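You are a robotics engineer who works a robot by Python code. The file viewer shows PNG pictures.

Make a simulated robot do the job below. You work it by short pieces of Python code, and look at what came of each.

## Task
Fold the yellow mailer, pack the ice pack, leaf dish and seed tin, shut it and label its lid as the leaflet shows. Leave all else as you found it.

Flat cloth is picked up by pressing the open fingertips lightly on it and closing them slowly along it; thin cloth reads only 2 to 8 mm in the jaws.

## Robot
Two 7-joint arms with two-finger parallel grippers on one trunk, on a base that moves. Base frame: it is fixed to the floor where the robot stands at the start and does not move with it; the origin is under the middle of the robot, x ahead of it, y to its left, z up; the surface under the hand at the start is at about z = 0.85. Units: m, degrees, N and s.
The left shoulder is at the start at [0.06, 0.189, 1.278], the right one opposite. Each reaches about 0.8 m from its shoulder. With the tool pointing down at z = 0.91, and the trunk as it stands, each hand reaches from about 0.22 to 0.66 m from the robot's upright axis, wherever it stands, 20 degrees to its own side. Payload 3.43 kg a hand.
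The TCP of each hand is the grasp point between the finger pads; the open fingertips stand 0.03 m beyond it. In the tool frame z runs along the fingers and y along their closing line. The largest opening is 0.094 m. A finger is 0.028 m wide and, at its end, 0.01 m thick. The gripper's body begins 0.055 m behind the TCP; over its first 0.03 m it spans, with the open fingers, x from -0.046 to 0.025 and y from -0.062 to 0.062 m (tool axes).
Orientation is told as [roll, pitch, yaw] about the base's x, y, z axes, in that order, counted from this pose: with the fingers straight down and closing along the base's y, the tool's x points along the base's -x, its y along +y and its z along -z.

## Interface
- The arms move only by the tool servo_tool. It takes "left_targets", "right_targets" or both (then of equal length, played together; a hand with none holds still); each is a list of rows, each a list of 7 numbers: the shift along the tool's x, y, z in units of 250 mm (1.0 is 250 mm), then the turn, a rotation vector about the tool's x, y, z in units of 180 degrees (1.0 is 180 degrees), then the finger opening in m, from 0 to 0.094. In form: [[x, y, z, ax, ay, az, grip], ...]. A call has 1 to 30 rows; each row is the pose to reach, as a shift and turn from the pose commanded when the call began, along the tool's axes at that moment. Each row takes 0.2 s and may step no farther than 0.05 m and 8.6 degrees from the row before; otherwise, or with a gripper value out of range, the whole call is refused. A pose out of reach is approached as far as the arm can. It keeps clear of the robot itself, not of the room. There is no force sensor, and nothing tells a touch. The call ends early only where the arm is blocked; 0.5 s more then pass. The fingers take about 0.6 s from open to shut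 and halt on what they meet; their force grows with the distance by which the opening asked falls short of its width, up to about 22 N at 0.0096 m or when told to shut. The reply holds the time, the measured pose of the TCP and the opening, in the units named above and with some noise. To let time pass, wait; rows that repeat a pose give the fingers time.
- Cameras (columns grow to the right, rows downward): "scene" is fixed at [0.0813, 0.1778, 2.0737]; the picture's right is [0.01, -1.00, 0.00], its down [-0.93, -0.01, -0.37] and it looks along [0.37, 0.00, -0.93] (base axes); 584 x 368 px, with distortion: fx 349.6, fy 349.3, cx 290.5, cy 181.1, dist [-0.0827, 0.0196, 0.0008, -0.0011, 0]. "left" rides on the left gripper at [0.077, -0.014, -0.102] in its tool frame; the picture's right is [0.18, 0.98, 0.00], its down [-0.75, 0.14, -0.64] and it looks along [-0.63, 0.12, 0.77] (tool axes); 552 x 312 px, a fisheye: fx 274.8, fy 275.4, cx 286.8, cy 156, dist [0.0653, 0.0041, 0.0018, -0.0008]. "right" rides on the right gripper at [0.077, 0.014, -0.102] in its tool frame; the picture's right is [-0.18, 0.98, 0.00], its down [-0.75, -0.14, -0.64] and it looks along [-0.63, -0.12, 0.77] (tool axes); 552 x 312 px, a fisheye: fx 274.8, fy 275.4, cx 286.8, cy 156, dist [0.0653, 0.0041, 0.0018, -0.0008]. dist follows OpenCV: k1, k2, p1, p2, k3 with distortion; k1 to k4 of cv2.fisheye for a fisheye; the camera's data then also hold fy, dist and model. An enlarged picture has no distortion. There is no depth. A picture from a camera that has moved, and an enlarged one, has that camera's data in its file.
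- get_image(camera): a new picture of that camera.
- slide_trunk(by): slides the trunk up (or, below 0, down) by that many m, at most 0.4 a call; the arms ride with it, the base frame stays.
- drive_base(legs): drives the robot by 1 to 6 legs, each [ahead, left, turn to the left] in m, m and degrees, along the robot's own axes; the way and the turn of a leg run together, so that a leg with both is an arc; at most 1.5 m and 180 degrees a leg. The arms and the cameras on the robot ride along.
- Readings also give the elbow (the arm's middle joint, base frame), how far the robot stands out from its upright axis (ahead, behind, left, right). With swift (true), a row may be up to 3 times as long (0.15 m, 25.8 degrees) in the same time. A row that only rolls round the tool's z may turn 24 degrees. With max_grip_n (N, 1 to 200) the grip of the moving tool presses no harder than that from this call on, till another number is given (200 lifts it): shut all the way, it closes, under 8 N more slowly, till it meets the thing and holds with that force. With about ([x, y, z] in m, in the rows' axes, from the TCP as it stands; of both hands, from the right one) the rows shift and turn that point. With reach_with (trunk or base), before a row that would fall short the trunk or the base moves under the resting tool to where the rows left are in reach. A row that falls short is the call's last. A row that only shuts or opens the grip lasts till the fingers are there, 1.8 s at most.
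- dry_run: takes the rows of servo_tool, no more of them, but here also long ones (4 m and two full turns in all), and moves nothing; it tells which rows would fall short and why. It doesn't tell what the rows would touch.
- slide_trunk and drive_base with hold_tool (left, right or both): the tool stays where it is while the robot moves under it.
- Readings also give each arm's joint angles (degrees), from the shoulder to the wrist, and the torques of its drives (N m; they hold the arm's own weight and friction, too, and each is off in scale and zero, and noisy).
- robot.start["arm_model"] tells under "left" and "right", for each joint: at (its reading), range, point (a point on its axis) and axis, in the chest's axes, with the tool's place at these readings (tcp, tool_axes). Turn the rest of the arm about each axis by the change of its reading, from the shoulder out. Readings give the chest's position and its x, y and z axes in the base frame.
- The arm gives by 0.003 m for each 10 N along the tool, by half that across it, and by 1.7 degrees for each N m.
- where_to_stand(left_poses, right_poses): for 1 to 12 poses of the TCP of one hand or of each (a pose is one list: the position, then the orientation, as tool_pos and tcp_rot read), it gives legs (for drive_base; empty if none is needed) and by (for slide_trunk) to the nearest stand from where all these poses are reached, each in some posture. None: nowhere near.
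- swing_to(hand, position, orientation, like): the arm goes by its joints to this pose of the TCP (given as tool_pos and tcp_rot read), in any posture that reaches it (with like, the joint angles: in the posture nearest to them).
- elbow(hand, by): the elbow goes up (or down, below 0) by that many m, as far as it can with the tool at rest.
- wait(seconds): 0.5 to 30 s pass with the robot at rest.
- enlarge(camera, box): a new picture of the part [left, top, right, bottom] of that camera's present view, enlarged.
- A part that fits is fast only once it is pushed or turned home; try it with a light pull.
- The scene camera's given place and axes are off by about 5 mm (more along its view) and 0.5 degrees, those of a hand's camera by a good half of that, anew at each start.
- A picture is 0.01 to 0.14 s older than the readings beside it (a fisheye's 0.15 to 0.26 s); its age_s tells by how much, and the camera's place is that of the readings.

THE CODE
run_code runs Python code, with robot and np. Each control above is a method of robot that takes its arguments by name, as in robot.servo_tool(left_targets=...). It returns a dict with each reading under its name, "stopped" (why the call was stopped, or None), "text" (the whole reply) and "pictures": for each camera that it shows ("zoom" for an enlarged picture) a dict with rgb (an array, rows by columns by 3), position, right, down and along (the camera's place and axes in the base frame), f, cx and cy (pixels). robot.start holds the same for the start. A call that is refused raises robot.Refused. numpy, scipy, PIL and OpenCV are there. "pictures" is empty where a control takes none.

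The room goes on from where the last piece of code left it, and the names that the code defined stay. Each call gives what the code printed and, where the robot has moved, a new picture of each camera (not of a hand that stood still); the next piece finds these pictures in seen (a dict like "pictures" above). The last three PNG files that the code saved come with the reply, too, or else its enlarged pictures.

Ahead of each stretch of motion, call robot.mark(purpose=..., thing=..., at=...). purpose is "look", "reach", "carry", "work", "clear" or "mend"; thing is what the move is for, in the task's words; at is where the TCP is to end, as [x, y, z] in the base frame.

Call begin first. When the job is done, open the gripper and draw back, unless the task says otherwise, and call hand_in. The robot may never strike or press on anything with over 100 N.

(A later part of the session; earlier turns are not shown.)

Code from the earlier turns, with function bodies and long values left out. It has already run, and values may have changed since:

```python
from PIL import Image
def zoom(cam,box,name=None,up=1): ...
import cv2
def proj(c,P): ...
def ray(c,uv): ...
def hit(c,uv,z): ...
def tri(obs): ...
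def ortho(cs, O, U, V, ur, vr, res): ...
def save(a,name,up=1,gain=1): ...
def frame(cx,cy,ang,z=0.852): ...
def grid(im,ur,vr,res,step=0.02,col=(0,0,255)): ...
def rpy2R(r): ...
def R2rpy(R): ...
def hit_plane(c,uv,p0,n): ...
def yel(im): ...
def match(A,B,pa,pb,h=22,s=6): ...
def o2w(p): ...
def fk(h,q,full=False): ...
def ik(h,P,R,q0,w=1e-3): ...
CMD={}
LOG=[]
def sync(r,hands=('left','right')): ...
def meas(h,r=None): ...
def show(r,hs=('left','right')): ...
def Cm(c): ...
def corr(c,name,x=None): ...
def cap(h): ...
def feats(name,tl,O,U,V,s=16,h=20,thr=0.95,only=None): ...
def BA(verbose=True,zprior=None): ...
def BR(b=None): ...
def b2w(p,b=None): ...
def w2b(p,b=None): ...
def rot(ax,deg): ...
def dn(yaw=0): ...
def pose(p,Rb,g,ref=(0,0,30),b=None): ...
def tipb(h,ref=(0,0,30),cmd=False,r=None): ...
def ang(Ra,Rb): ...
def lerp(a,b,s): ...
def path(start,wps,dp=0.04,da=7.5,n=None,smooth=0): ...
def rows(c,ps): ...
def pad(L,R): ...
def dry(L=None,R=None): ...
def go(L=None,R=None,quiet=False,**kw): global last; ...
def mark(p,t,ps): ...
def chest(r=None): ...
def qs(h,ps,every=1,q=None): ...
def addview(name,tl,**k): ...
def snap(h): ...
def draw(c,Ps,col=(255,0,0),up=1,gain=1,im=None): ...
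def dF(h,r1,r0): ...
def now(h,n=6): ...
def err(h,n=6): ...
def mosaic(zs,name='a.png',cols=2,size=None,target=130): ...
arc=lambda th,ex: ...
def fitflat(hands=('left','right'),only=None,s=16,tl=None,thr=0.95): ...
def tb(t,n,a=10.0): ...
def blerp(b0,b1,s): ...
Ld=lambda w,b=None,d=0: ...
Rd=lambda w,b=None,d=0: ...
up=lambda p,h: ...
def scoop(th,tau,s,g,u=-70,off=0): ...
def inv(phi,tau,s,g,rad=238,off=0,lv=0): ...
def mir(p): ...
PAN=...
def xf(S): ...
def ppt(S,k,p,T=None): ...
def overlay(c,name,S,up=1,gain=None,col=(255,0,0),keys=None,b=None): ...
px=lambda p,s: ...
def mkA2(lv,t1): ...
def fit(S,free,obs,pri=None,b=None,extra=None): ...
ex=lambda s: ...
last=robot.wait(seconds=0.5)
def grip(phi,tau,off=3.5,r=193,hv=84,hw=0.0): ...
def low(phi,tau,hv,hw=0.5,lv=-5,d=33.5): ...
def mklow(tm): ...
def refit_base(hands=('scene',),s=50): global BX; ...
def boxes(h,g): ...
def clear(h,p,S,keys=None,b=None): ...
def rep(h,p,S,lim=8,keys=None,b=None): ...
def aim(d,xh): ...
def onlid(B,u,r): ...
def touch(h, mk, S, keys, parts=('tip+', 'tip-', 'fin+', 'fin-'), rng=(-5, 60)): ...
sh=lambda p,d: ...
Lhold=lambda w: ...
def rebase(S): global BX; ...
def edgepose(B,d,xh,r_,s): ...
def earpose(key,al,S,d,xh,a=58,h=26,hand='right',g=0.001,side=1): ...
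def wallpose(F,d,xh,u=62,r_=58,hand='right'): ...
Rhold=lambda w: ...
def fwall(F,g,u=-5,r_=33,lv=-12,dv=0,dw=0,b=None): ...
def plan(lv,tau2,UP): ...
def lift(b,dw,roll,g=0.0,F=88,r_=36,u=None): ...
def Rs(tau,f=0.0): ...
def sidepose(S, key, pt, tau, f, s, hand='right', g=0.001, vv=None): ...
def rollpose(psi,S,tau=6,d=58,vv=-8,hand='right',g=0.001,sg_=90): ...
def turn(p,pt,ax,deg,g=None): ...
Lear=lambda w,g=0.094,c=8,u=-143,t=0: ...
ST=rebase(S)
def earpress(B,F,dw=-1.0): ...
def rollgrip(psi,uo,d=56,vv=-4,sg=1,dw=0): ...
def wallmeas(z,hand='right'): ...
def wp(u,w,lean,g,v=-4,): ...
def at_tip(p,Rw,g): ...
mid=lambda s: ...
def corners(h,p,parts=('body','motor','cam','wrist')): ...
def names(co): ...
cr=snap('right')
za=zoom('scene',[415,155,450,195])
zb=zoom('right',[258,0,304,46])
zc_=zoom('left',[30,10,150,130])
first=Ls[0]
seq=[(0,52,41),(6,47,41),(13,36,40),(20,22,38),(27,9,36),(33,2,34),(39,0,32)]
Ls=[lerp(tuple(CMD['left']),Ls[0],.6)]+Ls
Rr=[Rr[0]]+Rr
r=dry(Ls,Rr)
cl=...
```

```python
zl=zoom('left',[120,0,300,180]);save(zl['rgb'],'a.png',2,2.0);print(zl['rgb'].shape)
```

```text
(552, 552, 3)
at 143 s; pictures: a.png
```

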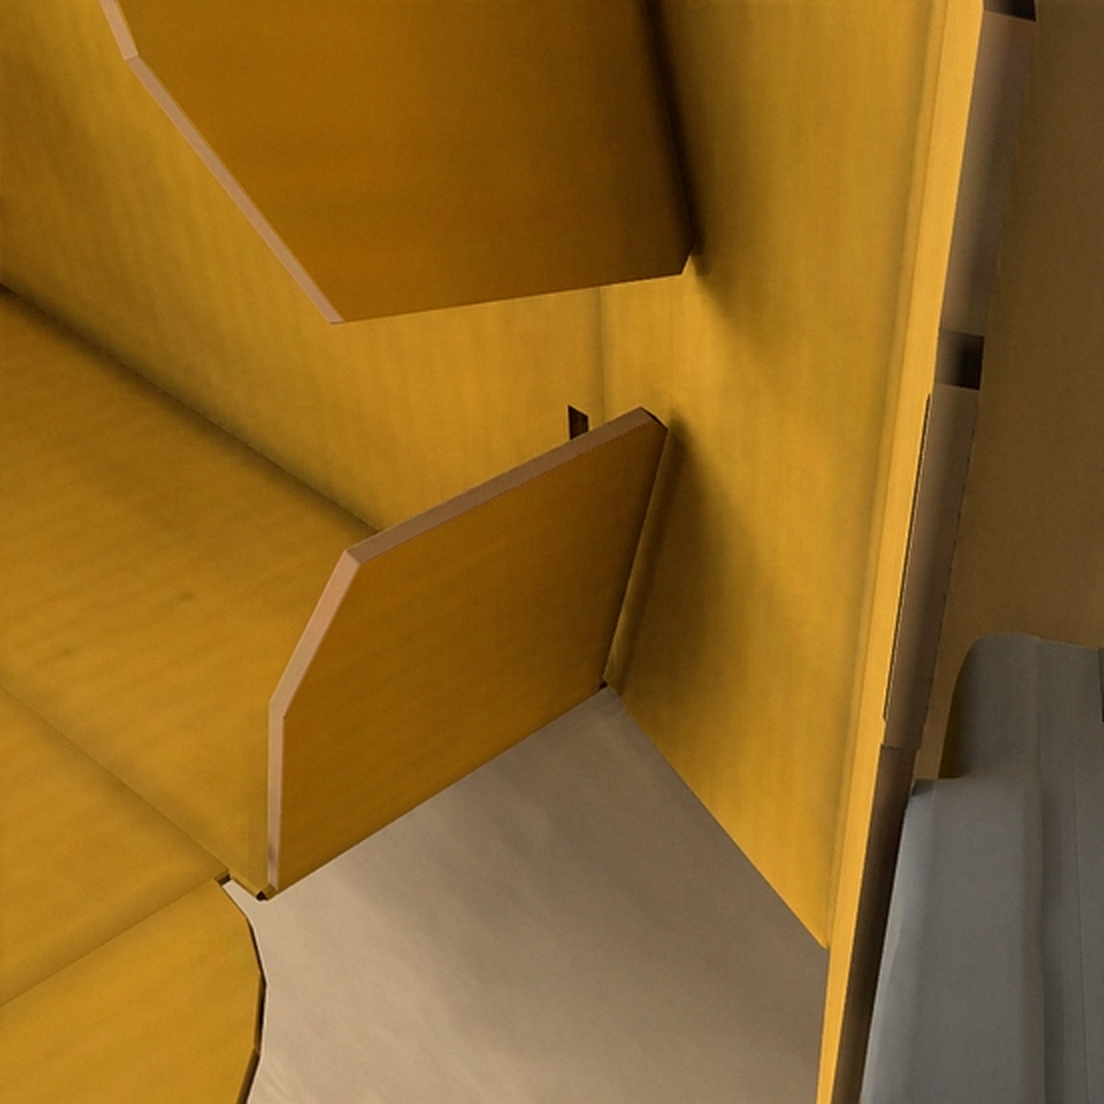

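```python
P=lambda x,y:px((x,y),2)
obs=[(zl,'left',P(350,555),'eBL',(-198.5,139.6)),(zl,'left',P(277,712),'eBL',(-174,152)),(zl,'left',P(272,892),'eBL',(-121.5,155.5)),(zl,'left',P(648,413),'eBL',(-198.5,88.5)),
(zl,'left',P(335,323),'eFL',(-198.5,-139.6)),(zl,'left',P(130,57),'eFL',(-174,-152)),(zl,'left',P(682,274),'eFL',(-198.5,-88.5)),
(zl,'left',P(826,947),'SL',(-202,82)),(zl,'left',P(610,686),'base',(-124,81)),(zl,'left',P(900,745),'IL',(-283,-27)),(zl,'left',P(578,406),'base',(-118.5,26,2))]
S=fit(dict(ST,SL=28,sL=10,IL=10,eBL=72,eFL=72),['B','F','eBL','eFL','SL','IL','du','dv','dw'],obs,pri={'du':3,'dv':3,'dw':2})
Image.fromarray(overlay(zl,'left',S,2)).save('a.png')
```

```text
{'B': 84.3, 'F': 83.0, 'eBL': 70.5, 'eFL': 64.7, 'SL': 18.3, 'IL': 26.5, 'du': 0.9, 'dv': -0.0, 'dw': 9.9} res [1.  0.9 1.1 1.1 1.2 1.2 1.6 1.1 0.4 0.1 1. ]
at 143 s; pictures: a.png
```

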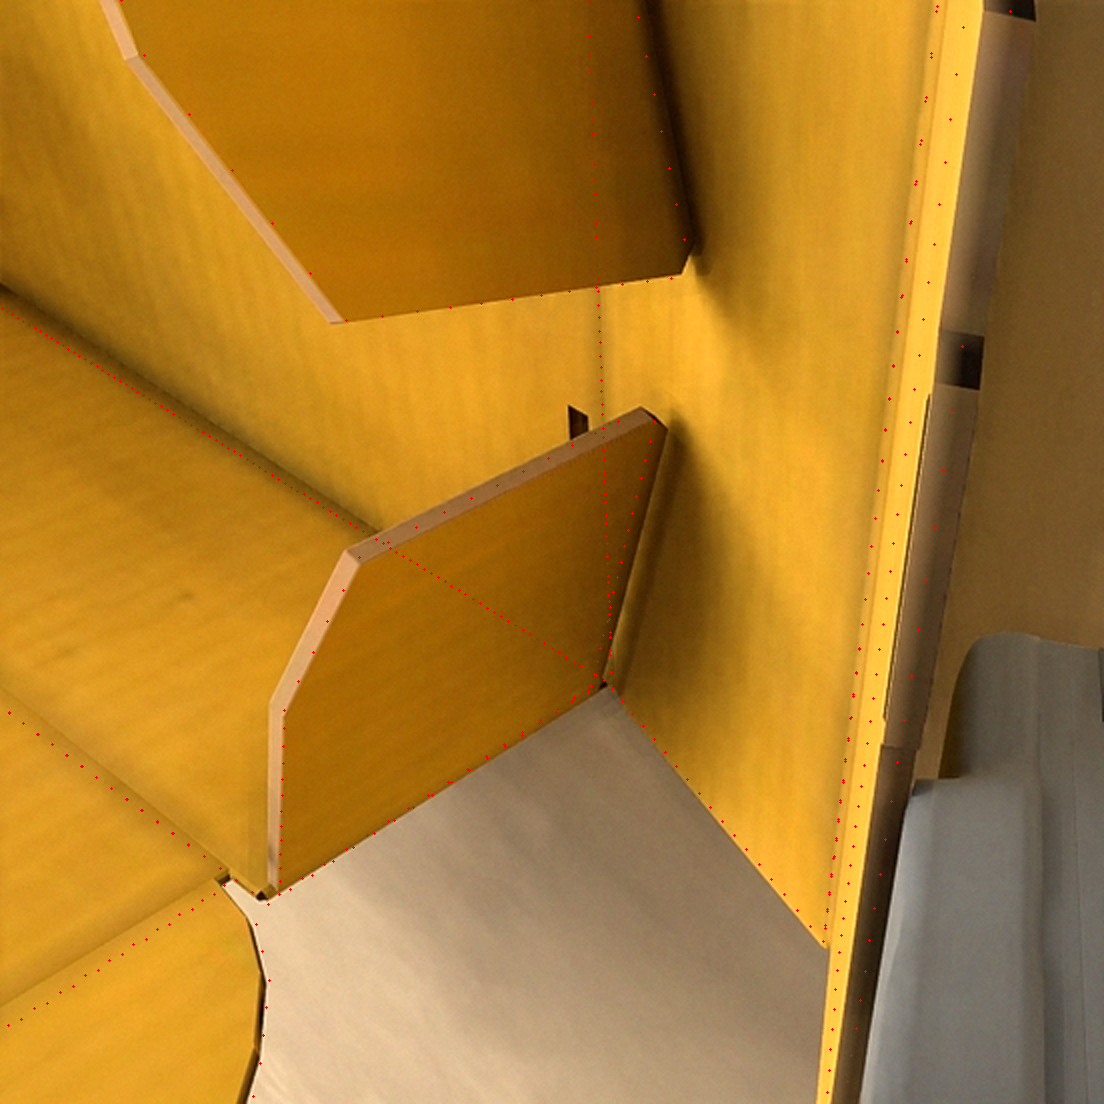

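```python
S0=dict(ST,B=85,F=85,eBL=70,eFL=65,SL=11,sL=8,IL=9)
Ls=[]
for sl,il,tau,dw in[(17,30,34,7),(15,24,37,3),(11,17,39,0)]:
    S=dict(S0,SL=sl,sL=il/2,IL=il/2,dw=dw);p=sidepose(S,'IL',(-283,-8,1),tau,.12,31,hand='left');Ls.append(p);print(w2b(p[0]+p[1]@[0,0,.03]).round(0),rep('left',p,S,8),corners('left',p,('body',)))
Ra=tuple(CMD['right']);Rz=pose([-143,-1,103],dn(90),.046)
Rr=[Ra,Ra,(Ra[0],Ra[1],.034),wp(121,45,0,34),wp(120,80,0,36)]
tp=[(112,100),(95,110),(73,114),(48,115),(22,115),(-4,115),(-30,115),(-56,115),(-80,114),(-102,112),(-121,110),(-135,107),(-143,103)]
for i,(u,w) in enumerate(tp):
    s=(i+1)/len(tp);Rr.append(pose([u,-4-6*np.sin(np.pi*s)+3*s,w],dn(90*s),.036+.010*s))
for p in Rr[2:]: print(rep('right',p,S0,14))
qs('right',Rr,2);dry(Ls,Rr)
def hh(pl,pr):
    # least distance between the two hands' boxes
    def cloud(h,p):
        o=[]
        for n,bx in boxes(h,p[2]).items():
            g=np.meshgrid(*[np.linspace(a,b,max(2,int((b-a)/10)+1)) for a,b in bx]);o.append(np.c_[g[0].ravel(),g[1].ravel(),g[2].ravel()])
        return np.vstack(o)/1000@p[1].T+p[0]
    from scipy.spatial import cKDTree
    return round(cKDTree(cloud('left',pl)).query(cloud('right',pr))[0].min()*1000)
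print(hh(Ls[-1],Rr[-1]))
```

```text
[-252.   -4.   54.] fin-/IL:-0 tip-/IL:7 {'body': array([-349.,  -39.,   86.])}
[-258.   -4.   39.] fin-/IL:-0 tip-/IL:8 {'body': array([-357.,  -39.,   67.])}
[-267.   -4.   18.] fin-/IL:-0 {'body': array([-366.,  -39.,   42.])}
wrist/wR:10 fin+/IR:10 fin+/sR:10 fin-/SR:11 fin-/sR:11 motor/wR:12 car+/IR:12 car+/sR:12 car-/SR:12 car-/sR:12 tip+/IR:13 tip-/SR:13 fin-/eBR:13 fin-/eFR:13 fin+/eBR:14 fin+/eFR:14
fin-/SR:10 fin-/sR:10 fin+/IR:10 fin+/sR:11 motor/wR:12 wrist/wR:12 tip-/SR:13 fin-/eFR:13 tip+/IR:13 fin-/eBR:13
tip-/SR:13 tip-/sR:13













right 0 [-11.  69.  -5. 109.  -0.   7.  11.] 0.0 0.0
right 2 [-11.  69.  -5. 109.  -0.   7.  11.] 0.0 0.0
right 4 [-11.  60.  -7. 115.  -0.  12.  11.] 0.0 0.0
right 6 [-15.  56.  -8. 117.  -0.  16.   1.] 0.0 0.0
right 8 [-21.  57.  -9. 114.  -0.  19.  -6.] 0.0 0.0
right 10 [-28.  59. -10. 109.  -0.  22. -13.] 0.0 0.0
right 12 [-34.  62. -12. 102.  -0.  28. -21.] 0.0 0.0
right 14 [-39.  67. -14.  94.  -0.  33. -31.] 0.0 0.0
right 16 [-41.  71. -15.  86.  -0.  37. -42.] 0.0 0.0
right 17 [-42.  73. -15.  84.  -0.  39. -48.] 0.0 0.0
dry: every row is in reach
107
at 143 s; pictures: scene
```

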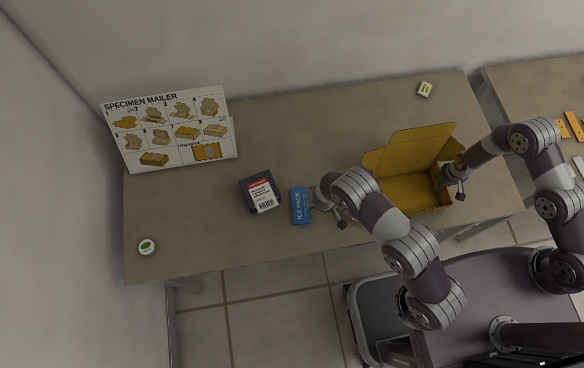

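```python
Rr=[Ra]+Rr
mark('mend','left ears of the mailer',Rr[-1]);go(Ls,Rr)
zl=zoom('left',[100,0,300,200]);cr=snap('right');cl=snap('left')
Image.fromarray(overlay(zl,'left',S0,2)).save('a.png');Image.fromarray(overlay(cr,'right',S0,2)).save('r.png');Image.fromarray(overlay(cl,'left',S0,2)).save('l.png')
```

```text
t: 146.2
left_tool_pos: [0.46, 0.0414, 0.9002]
left_tcp_rot: [-39.1, -5.3, 15.2]
left_finger_gap: 0.0001
left_joint angles: [34.9, 65.2, 23.4, 74.0, 50.7, 48.5, -77.2]
left_joint torques: [0.27, -15.18, -8.08, -2.06, 0.34, 1.08, 0.05]
left_elbow: [0.328, 0.0762, 1.3124]
right_tool_pos: [0.5224, -0.2945, 1.0002]
right_tcp_rot: [-2.7, 1.4, 41.1]
right_finger_gap: 0.0425
right_joint angles: [-23.6, 54.4, -7.1, 111.9, -7.5, 21.7, 0.2]
right_joint torques: [0.07, -15.87, -6.68, -0.18, -0.28, 0.12, -0.09]
right_elbow: [0.4105, -0.3627, 1.45]
left joints allow a turn about the tool's z of: [100.0, -250.0]
right joints allow a turn about the tool's z of: [170.0, -170.0]
trunk travel left (down, up): [-0.848, 0.142]
robot x, y, heading: [0.092, -0.3342, 10.9]
stands out: [0.483, 0.23, 0.484, 0.272]
chest position: [0.0966, -0.3334, 1.2743]
chest axes: [[0.9823, 0.1874, -0.0044], [-0.1874, 0.9823, -0.003], [0.0037, 0.0038, 1.0]]
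stopped in row 12 (right hand): the arm was blocked; the commanded pose is now the measured one
t 146.2 stopped stopped in row 12 (right hand): the arm was blocked; the commanded pose is now the measured one chest z 1.2743
  left [0.46   0.0414 0.9002] [-39.1, -5.3, 15.2] gap 0.0001 err [ 1.8 18.8  8.9] [0.1 0.  0.2] 
     q [34.9, 65.2, 23.4, 74.0, 50.7, 48.5, -77.2] tq [0.27, -15.18, -8.08, -2.06, 0.34, 1.08, 0.05]
  right [ 0.5224 -0.2945  1.0002] [-2.7, 1.4, 41.1] gap 0.0425 err [  31.1 -178.4   17.2] [ -2.3  -2.2 -59.5] 
     q [-23.6, 54.4, -7.1, 111.9, -7.5, 21.7, 0.2] tq [0.07, -15.87, -6.68, -0.18, -0.28, 0.12, -0.09]
Traceback (most recent call last):
  File "code120", line 3, in <module>
    mark('mend','left ears of the mailer',Rr[-1]);go(Ls,Rr)
                                                  ~~^^^^^^^
  File "code11", line 51, in go
    print(last['text']);show(last);raise RuntimeError('stopped')
                                   ^^^^^^^^^^^^^^^^^^^^^^^^^^^^^
RuntimeError: stopped
at 146 s; pictures: scene, right, left
```

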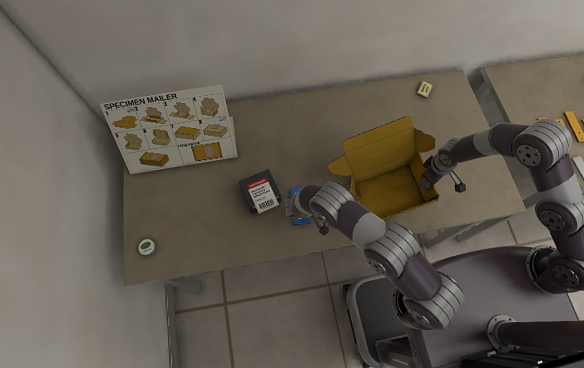

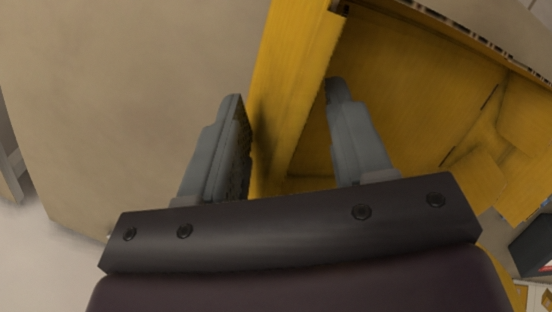

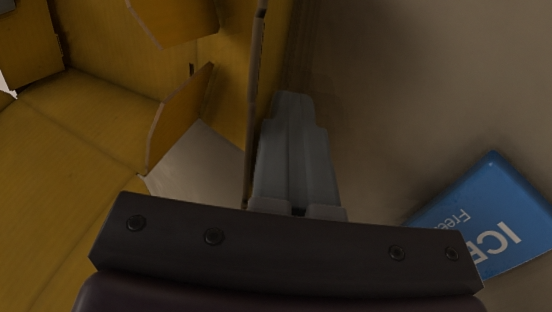

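```python
sync(last)
print(tipb('left'),tipb('right'))
print(dF('left',LOG[-1],LOG[-2]).round(1))
cr=snap('right');cl=snap('left');zs=zoom('scene',[300,100,480,235])
save(cr['rgb'],'r.png',2,1.6);save(cl['rgb'],'l.png',2,1.8);save(zs['rgb'],'s.png',2,1.5)
```

```text
[-284.888     1.0045   27.0181] [ 39.6565  -3.367  120.2422]
[0.2 0.7 1.4]
at 146 s; pictures: r.png, l.png, s.png
```

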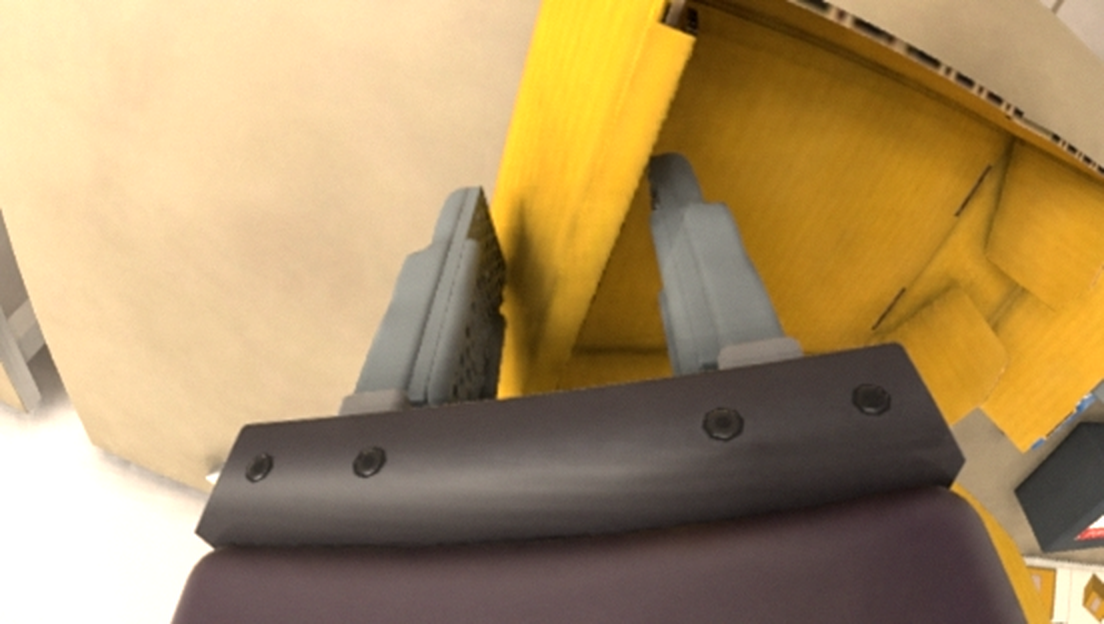

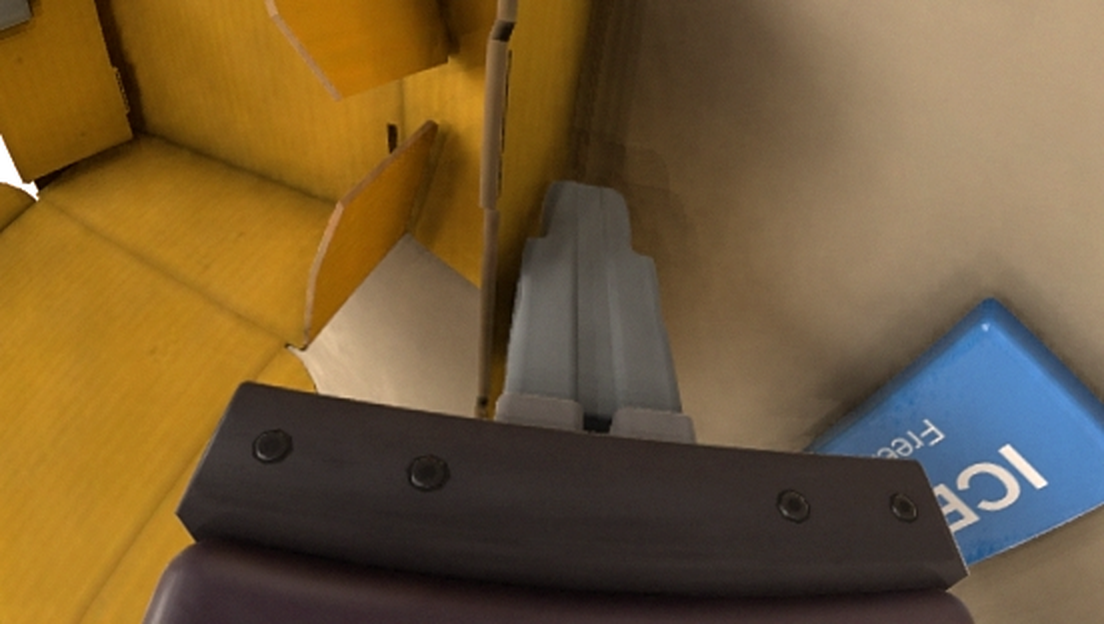

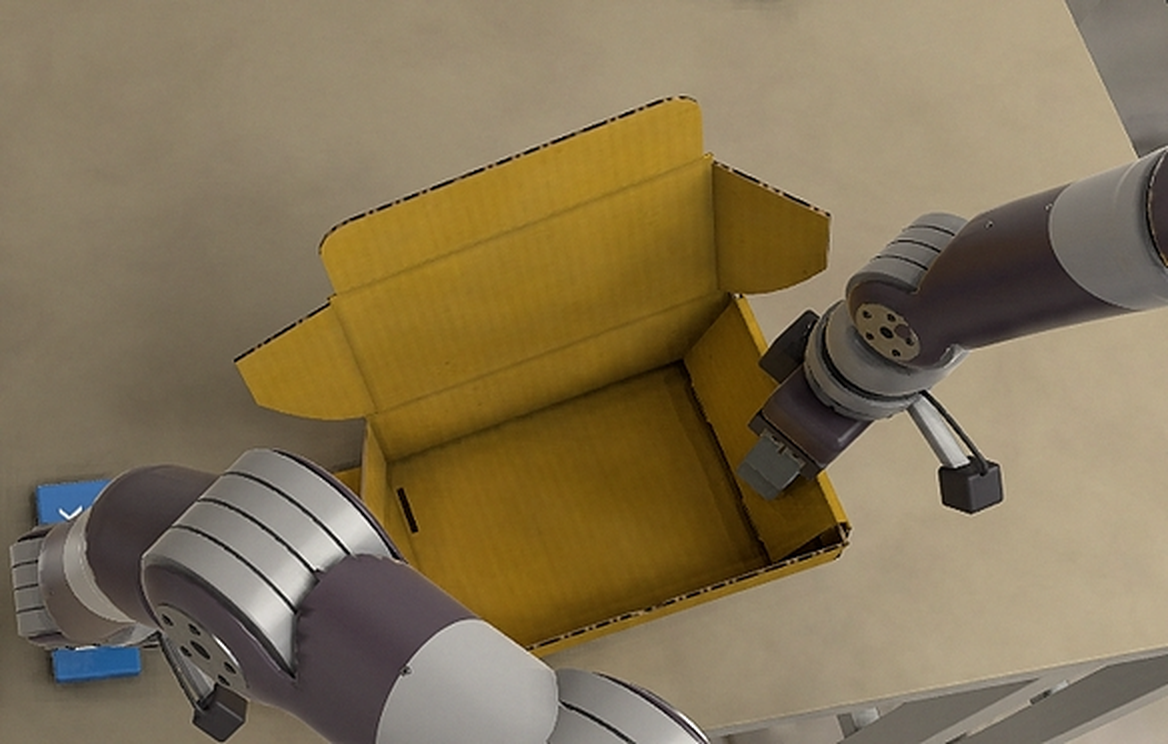

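```python
obs=[(zs,'scene',P(331,298),'lid',(-114,316.4)),(zs,'scene',P(712,155),'lid',(114,316.4)),(zs,'scene',P(368,415),'lid',(-114,158)),(zs,'scene',P(733,294),'lid',(114,158)),
(zs,'scene',P(848,540),'F',(122,-157)),(zs,'scene',P(400,487),'base',(-118.5,60,2)),(zs,'scene',P(415,532),'base',(-118.5,26,2)),(zs,'scene',P(830,214),'wR',(181.5,286)),(zs,'scene',P(234,362),'wL',(-181.5,286)),(zs,'scene',P(712,599),'F',(0,-146.5)),
(zs,'scene',P(772,561),'IR',(283,-75.4)),(zs,'scene',P(682,361),'IR',(283,75.4)),
(cl,'left',P(392,124),'base',(-118.5,26,2)),(cl,'left',P(408,235),'base',(-124,81)),(cl,'left',P(303,345),'eBL',(-121.5,155.5)),(cl,'left',P(340,206),'eBL',(-198.5,139.6)),(cl,'left',P(338,99),'eFL',(-198.5,-139.6)),(cl,'left',P(132,140),'IR',(283,75.4)),(cl,'left',P(25,182),'IR',(208,78.5)),(cl,'left',P(489,208),'IL',(-283,-27)),
(cr,'right',P(990,167),'base',(-118.5,-60,2)),(cr,'right',P(874,329),'base',(-118.5,60,2)),(cr,'right',P(1030,451),'SL',(-202,82)),(cr,'right',P(694,38),'IR',(208,-78.5))]
obs=[o for o in obs if not(o[3]=='F' and o[4][0]==0)]
S1=fit(dict(S0,du=-50,roll=-14,dw=30,IR=75,sL=20,IL=20,SL=20),['du','dv','dw','yaw','roll','pitch','B','F','lid','wR','wL','eBL','eFL','SL','IL','SR','IR'],obs,pri={'du':100,'dw':100})
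Image.fromarray(overlay(zs,'scene',S1,2)).save('s.png');Image.fromarray(overlay(cr,'right',S1,2)).save('r.png');Image.fromarray(overlay(cl,'left',S1,2)).save('l.png')
print([ppt(S1,'base',p)[0].round(0) for p in PAN['base'][3]],ppt(S1,'SL',(-202,0)).round(0),ppt(S1,'IL',(-283,0)).round(0),ppt(S1,'sR',(205,0)).round(0))
print(rep('right',tuple(CMD['right']),S1),'|',rep('left',tuple(CMD['left']),S1,20))
```

```text
{'du': -70.0, 'dv': 1.6, 'dw': 54.1, 'yaw': 7.4, 'roll': -15.8, 'pitch': 5.2, 'B': 82.3, 'F': 90.9, 'lid': -8.0, 'wR': 48.3, 'wL': -3.6, 'eBL': 63.3, 'eFL': 69.9, 'SL': 61.8, 'IL': -50.7, 'SR': 93.0, 'IR': 68.7} res [ 1.4  4.4  7.8  9.6  1.6  5.9  4.7  1.7  0.4  4.1  2.8  1.9  6.5 10.8  0.6  2.5  3.   3.6  4.8  4.8 13.4 30.6  7.8]
[array([-168.,  -90.,    7.]), array([ 70., -65.,  74.]), array([49., 95., 89.]), array([-189.,   70.,   22.])] [[-231.  -22.   70.]] [[-305.  -34.   95.]] [[ 32.   5. 154.]]
fin+/IR:4 tip+/IR:4 fin+/sR:5 tip-/SR:6 tip-/eBR:6 | car-/IL:2 body/IL:13 fin-/IL:14 motor/IL:15 tip+/table:19
at 146 s; pictures: s.png, r.png, l.png
```

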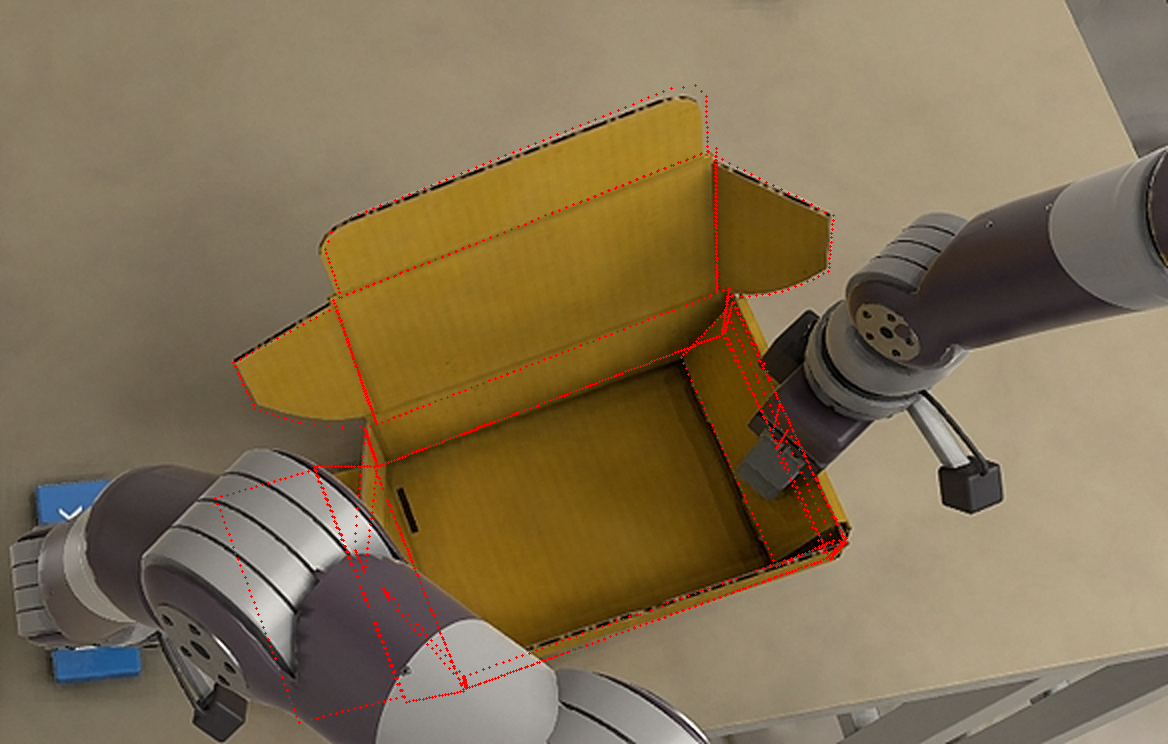

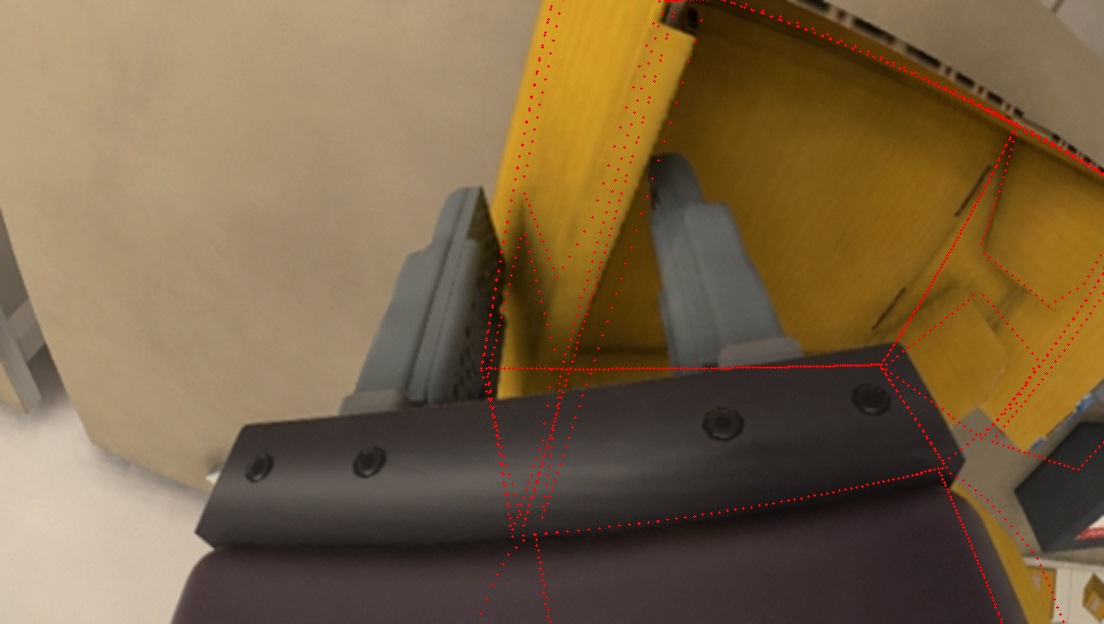

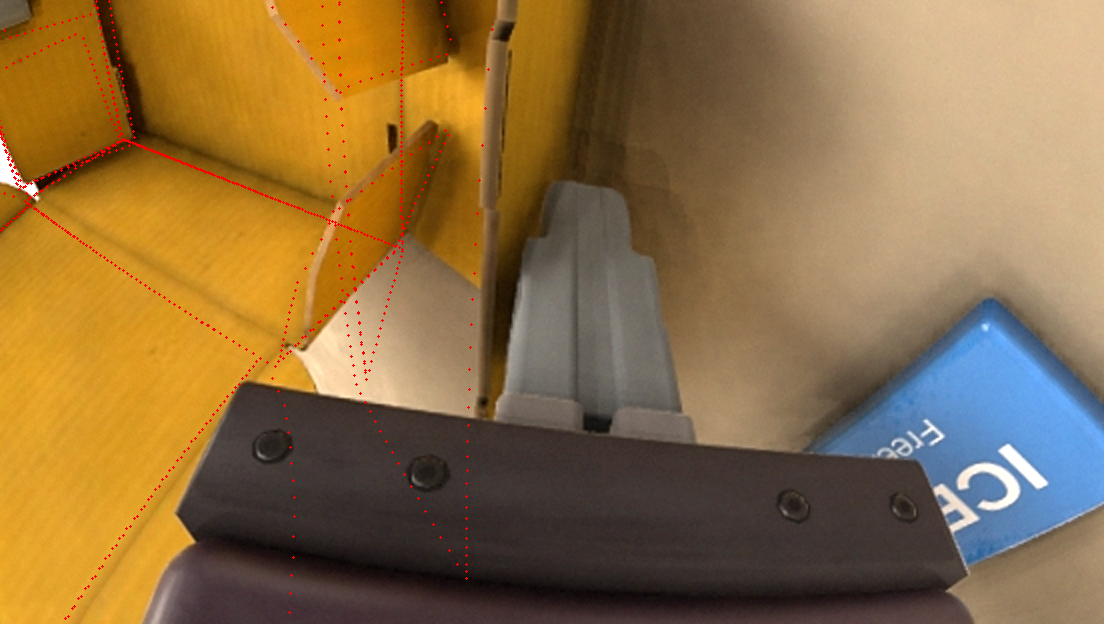

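```python
obs2=[o for o in obs if not(o[3]=='SL')]+[(cr,'right',P(1030,451),'IL',(-283,75.4)),(cl,'left',P(481,288),'SL',(-202,82))]
S1=fit(dict(S0,du=-50,roll=-14,dw=30,IR=75,sL=25,IL=25,SL=20),['du','dv','dw','yaw','roll','pitch','B','F','lid','wR','wL','eBL','eFL','SL','IL','SR','IR'],obs2,pri={'du':100,'dw':100})
Image.fromarray(overlay(zs,'scene',S1,2)).save('s.png');Image.fromarray(overlay(cr,'right',S1,2)).save('r.png');Image.fromarray(overlay(cl,'left',S1,2)).save('l.png')
print([ppt(S1,'base',p)[0].round(0) for p in PAN['base'][3]],ppt(S1,'SL',(-202,0)).round(0),ppt(S1,'IL',(-283,0)).round(0),ppt(S1,'sR',(205,0)).round(0))
print(rep('right',tuple(CMD['right']),S1),'|',rep('left',tuple(CMD['left']),S1,20))
```

```text
{'du': -58.6, 'dv': 1.8, 'dw': 46.7, 'yaw': 4.1, 'roll': -18.4, 'pitch': -0.3, 'B': 83.1, 'F': 85.6, 'lid': -1.7, 'wR': 45.4, 'wL': -1.6, 'eBL': 67.7, 'eFL': 67.7, 'SL': 24.3, 'IL': 23.0, 'SR': 88.2, 'IR': 61.1} res [ 1.   2.   8.6  7.1  2.9  3.8  4.6  1.2  0.9  3.8  0.8  2.1  2.6  0.2  1.8  0.3  0.5  2.4  2.3  3.8  2.7  2.3  4.7 20.7]
[array([-164.,  -87.,   10.]), array([ 70., -70.,  88.]), array([59., 91., 87.]), array([-176.,   74.,    9.])] [[-247.  -12.   17.]] [[-297.  -15.   81.]] [[ 40.   9. 161.]]
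tip-/SR:-1 fin-/SR:1 tip-/eBR:1 tip+/IR:3 fin-/eBR:5 fin-/sR:5 fin+/IR:6 | fin-/IL:4 car-/IL:6 tip-/IL:9 fin+/IL:19 tip+/table:19 tip+/IL:20
at 146 s; pictures: s.png, r.png, l.png
```

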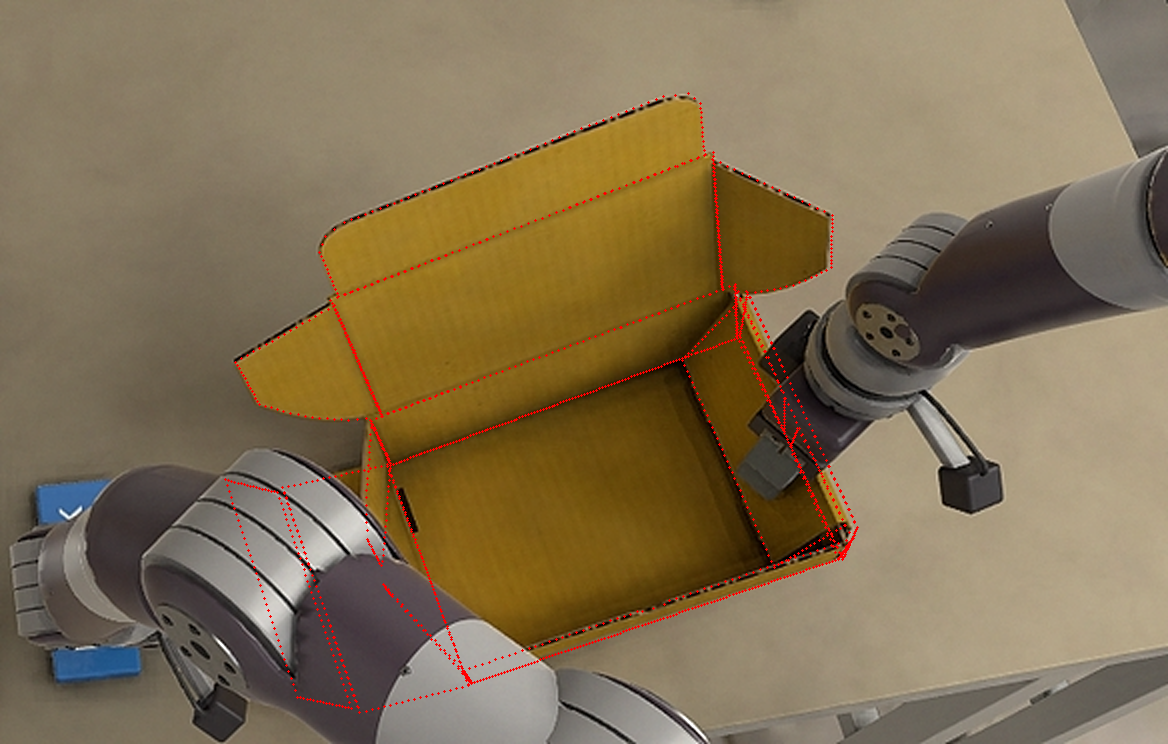

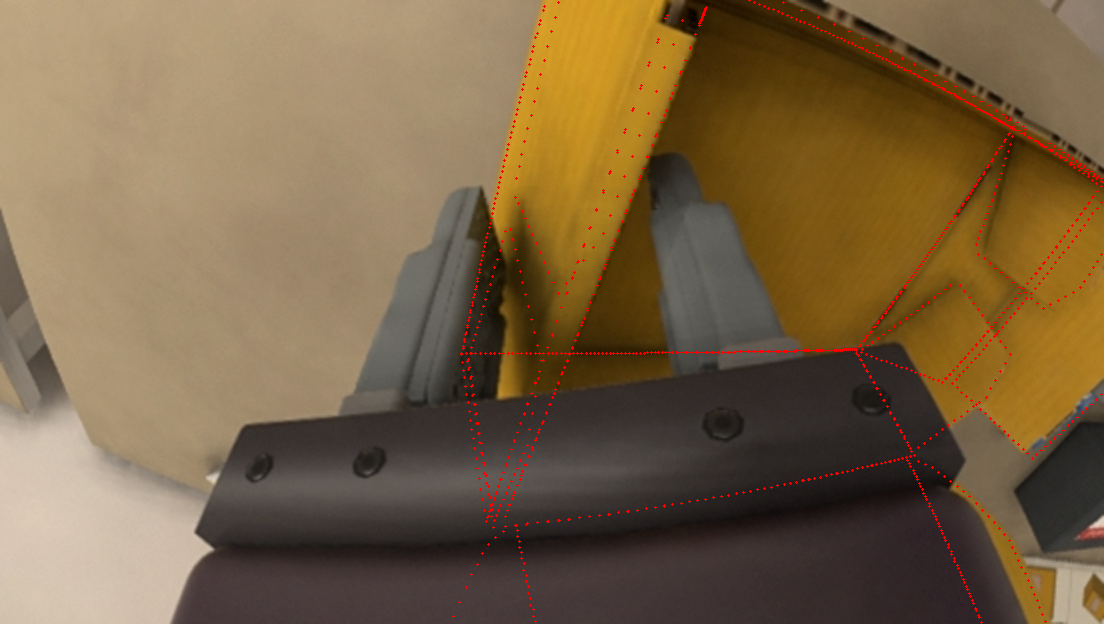

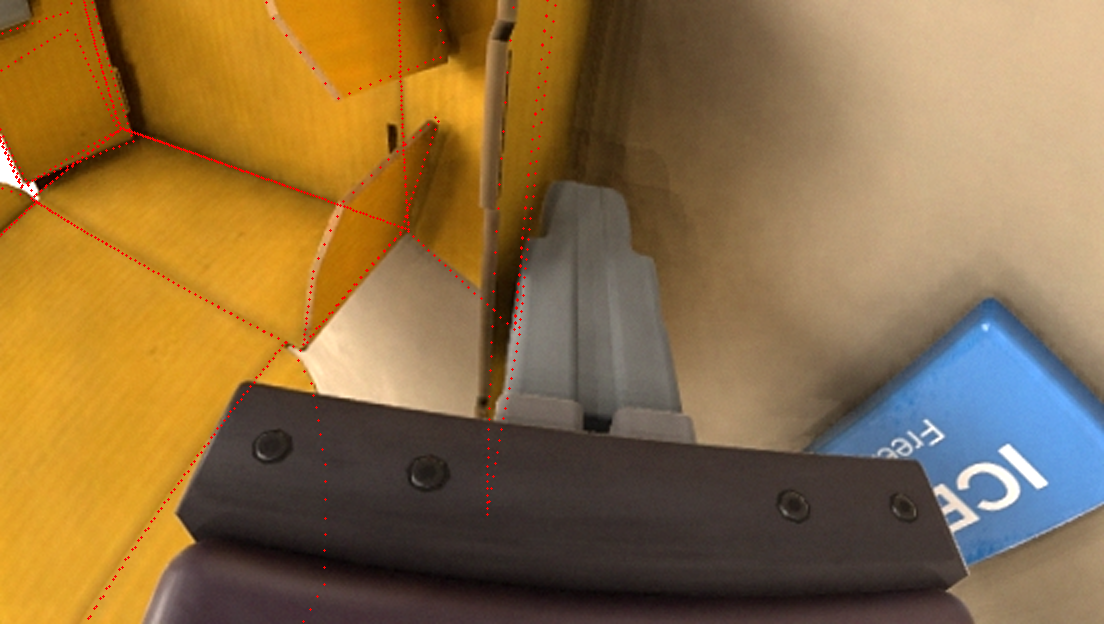

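```python
def wq(u,w,yaw,lean,g,v=-4): return pose([u,v,w],rot('v',lean)@dn(yaw),g/1000)
Rr=[wq(50,114,23.5,0,42),wq(66,100,16.5,0,41),wq(85,80,9.5,-1,39),wq(102,58,3,-2.5,37),wq(113,38,0,-4,35),wq(118,25,0,-5,33),wq(119.5,24,0,-5,33),wq(122.5,24,0,-5,0),wq(123,24,0,-5,0)]
r=dry(R=Rr)
if 'every row' in r['text']:
    mark('mend','right wall of the mailer',Rr[-1]);r0=last;go(R=Rr);print(tipb('right'))
    cr=snap('right');cl=snap('left');zs=zoom('scene',[320,125,480,235])
    S=dict(S0,SL=12,sL=24,IL=24)
    Image.fromarray(overlay(zs,'scene',S,2)).save('s.png');Image.fromarray(overlay(cr,'right',S,2)).save('r.png');Image.fromarray(overlay(cl,'left',S,2)).save('l.png')
```

```text
dry: every row is in reach
t 148.5 stopped None chest z 1.2741
  right [ 0.5328 -0.3782  0.9072] [-3.2, -0.4, 11.6] gap 0.0285 err [-4.3 -2.7  3.3] [ 1.8 -0.   0.9] 
     q [-12.1, 64.9, 0.5, 107.4, -23.4, 8.0, 34.6] tq [0.18, -11.98, -4.86, 0.75, -0.06, 0.3, 0.26]
[123.9174  -8.4783  27.2475]
at 149 s; pictures: scene, right, s.png, r.png, l.png
```

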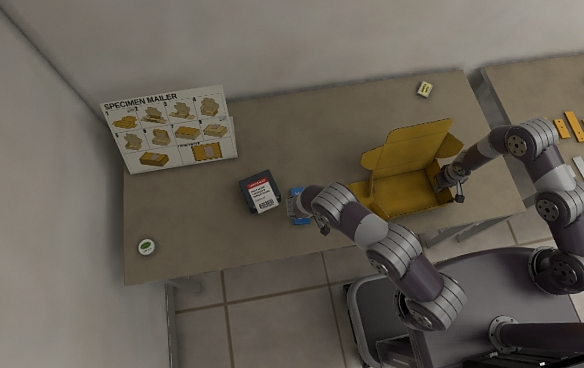

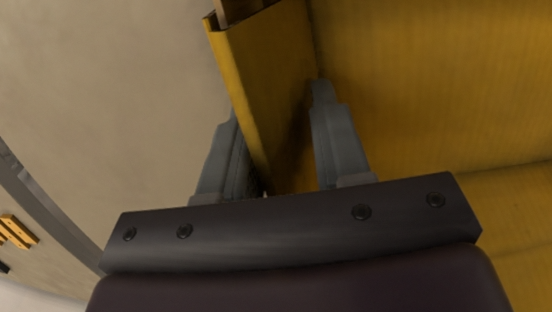

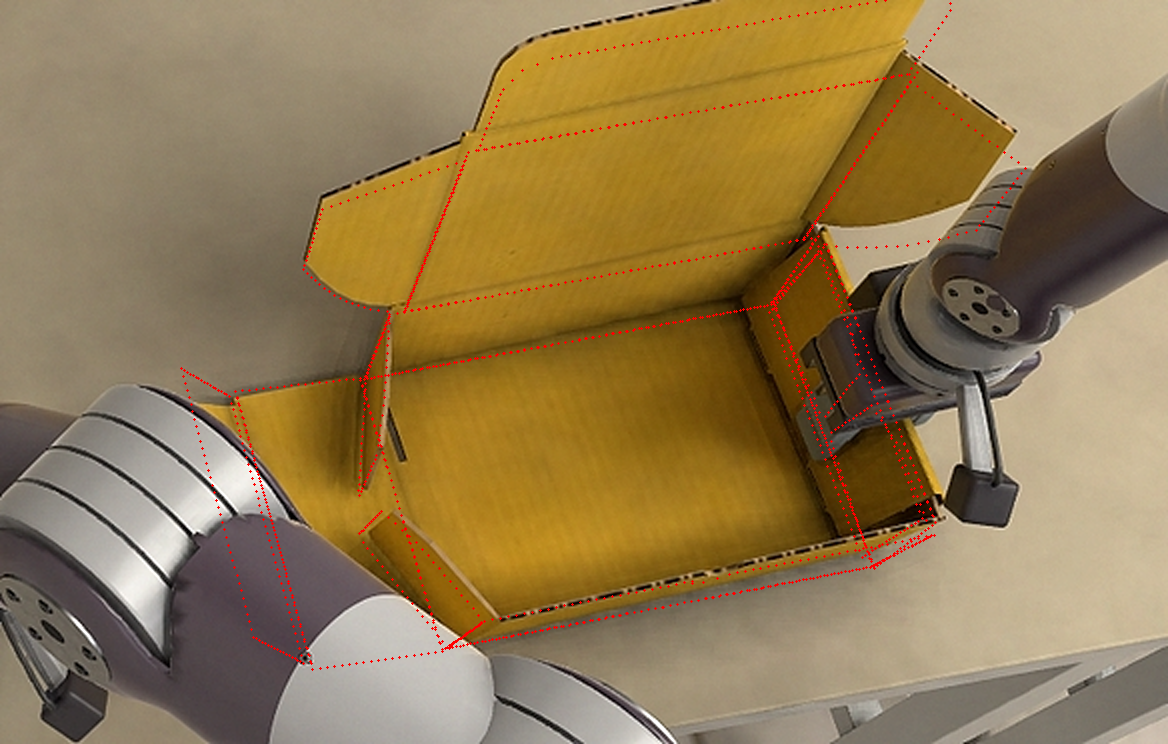

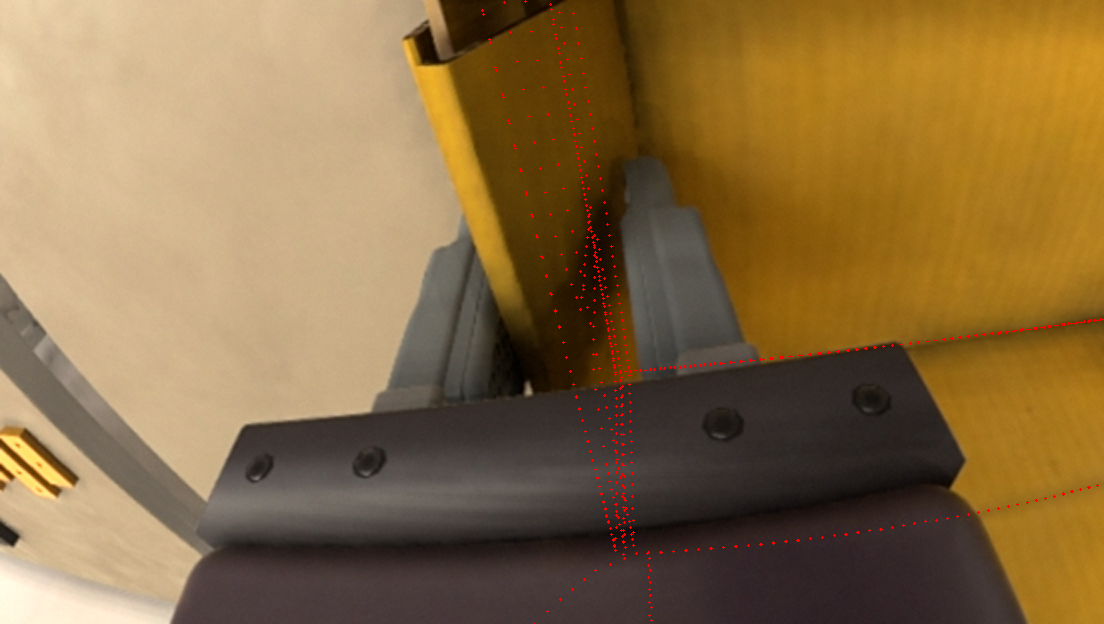

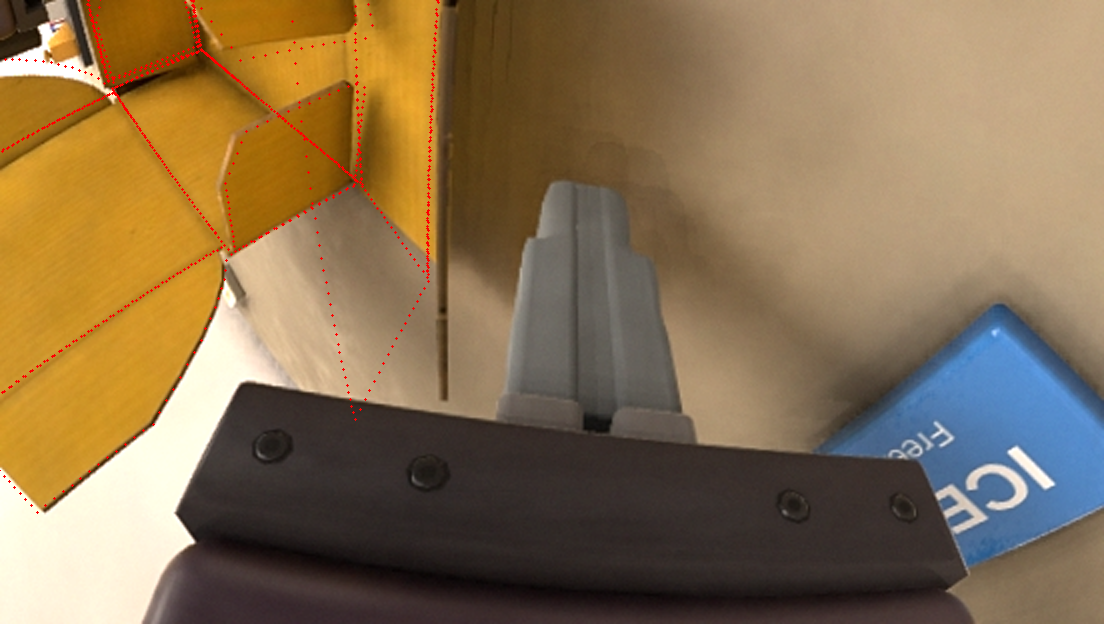

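```python
z1=zoom('right',[190,0,250,60]);z2=zoom('left',[30,0,120,70]);z3=zoom('right',[180,0,340,160]);mosaic([z1,z2],'a.png');save(z3['rgb'],'b.png',2,2)
print(dF('right',last,LOG[-3]).round(1))
```

```text
[ 1.8  0.3 -9.4]
at 150 s; pictures: a.png, b.png
```

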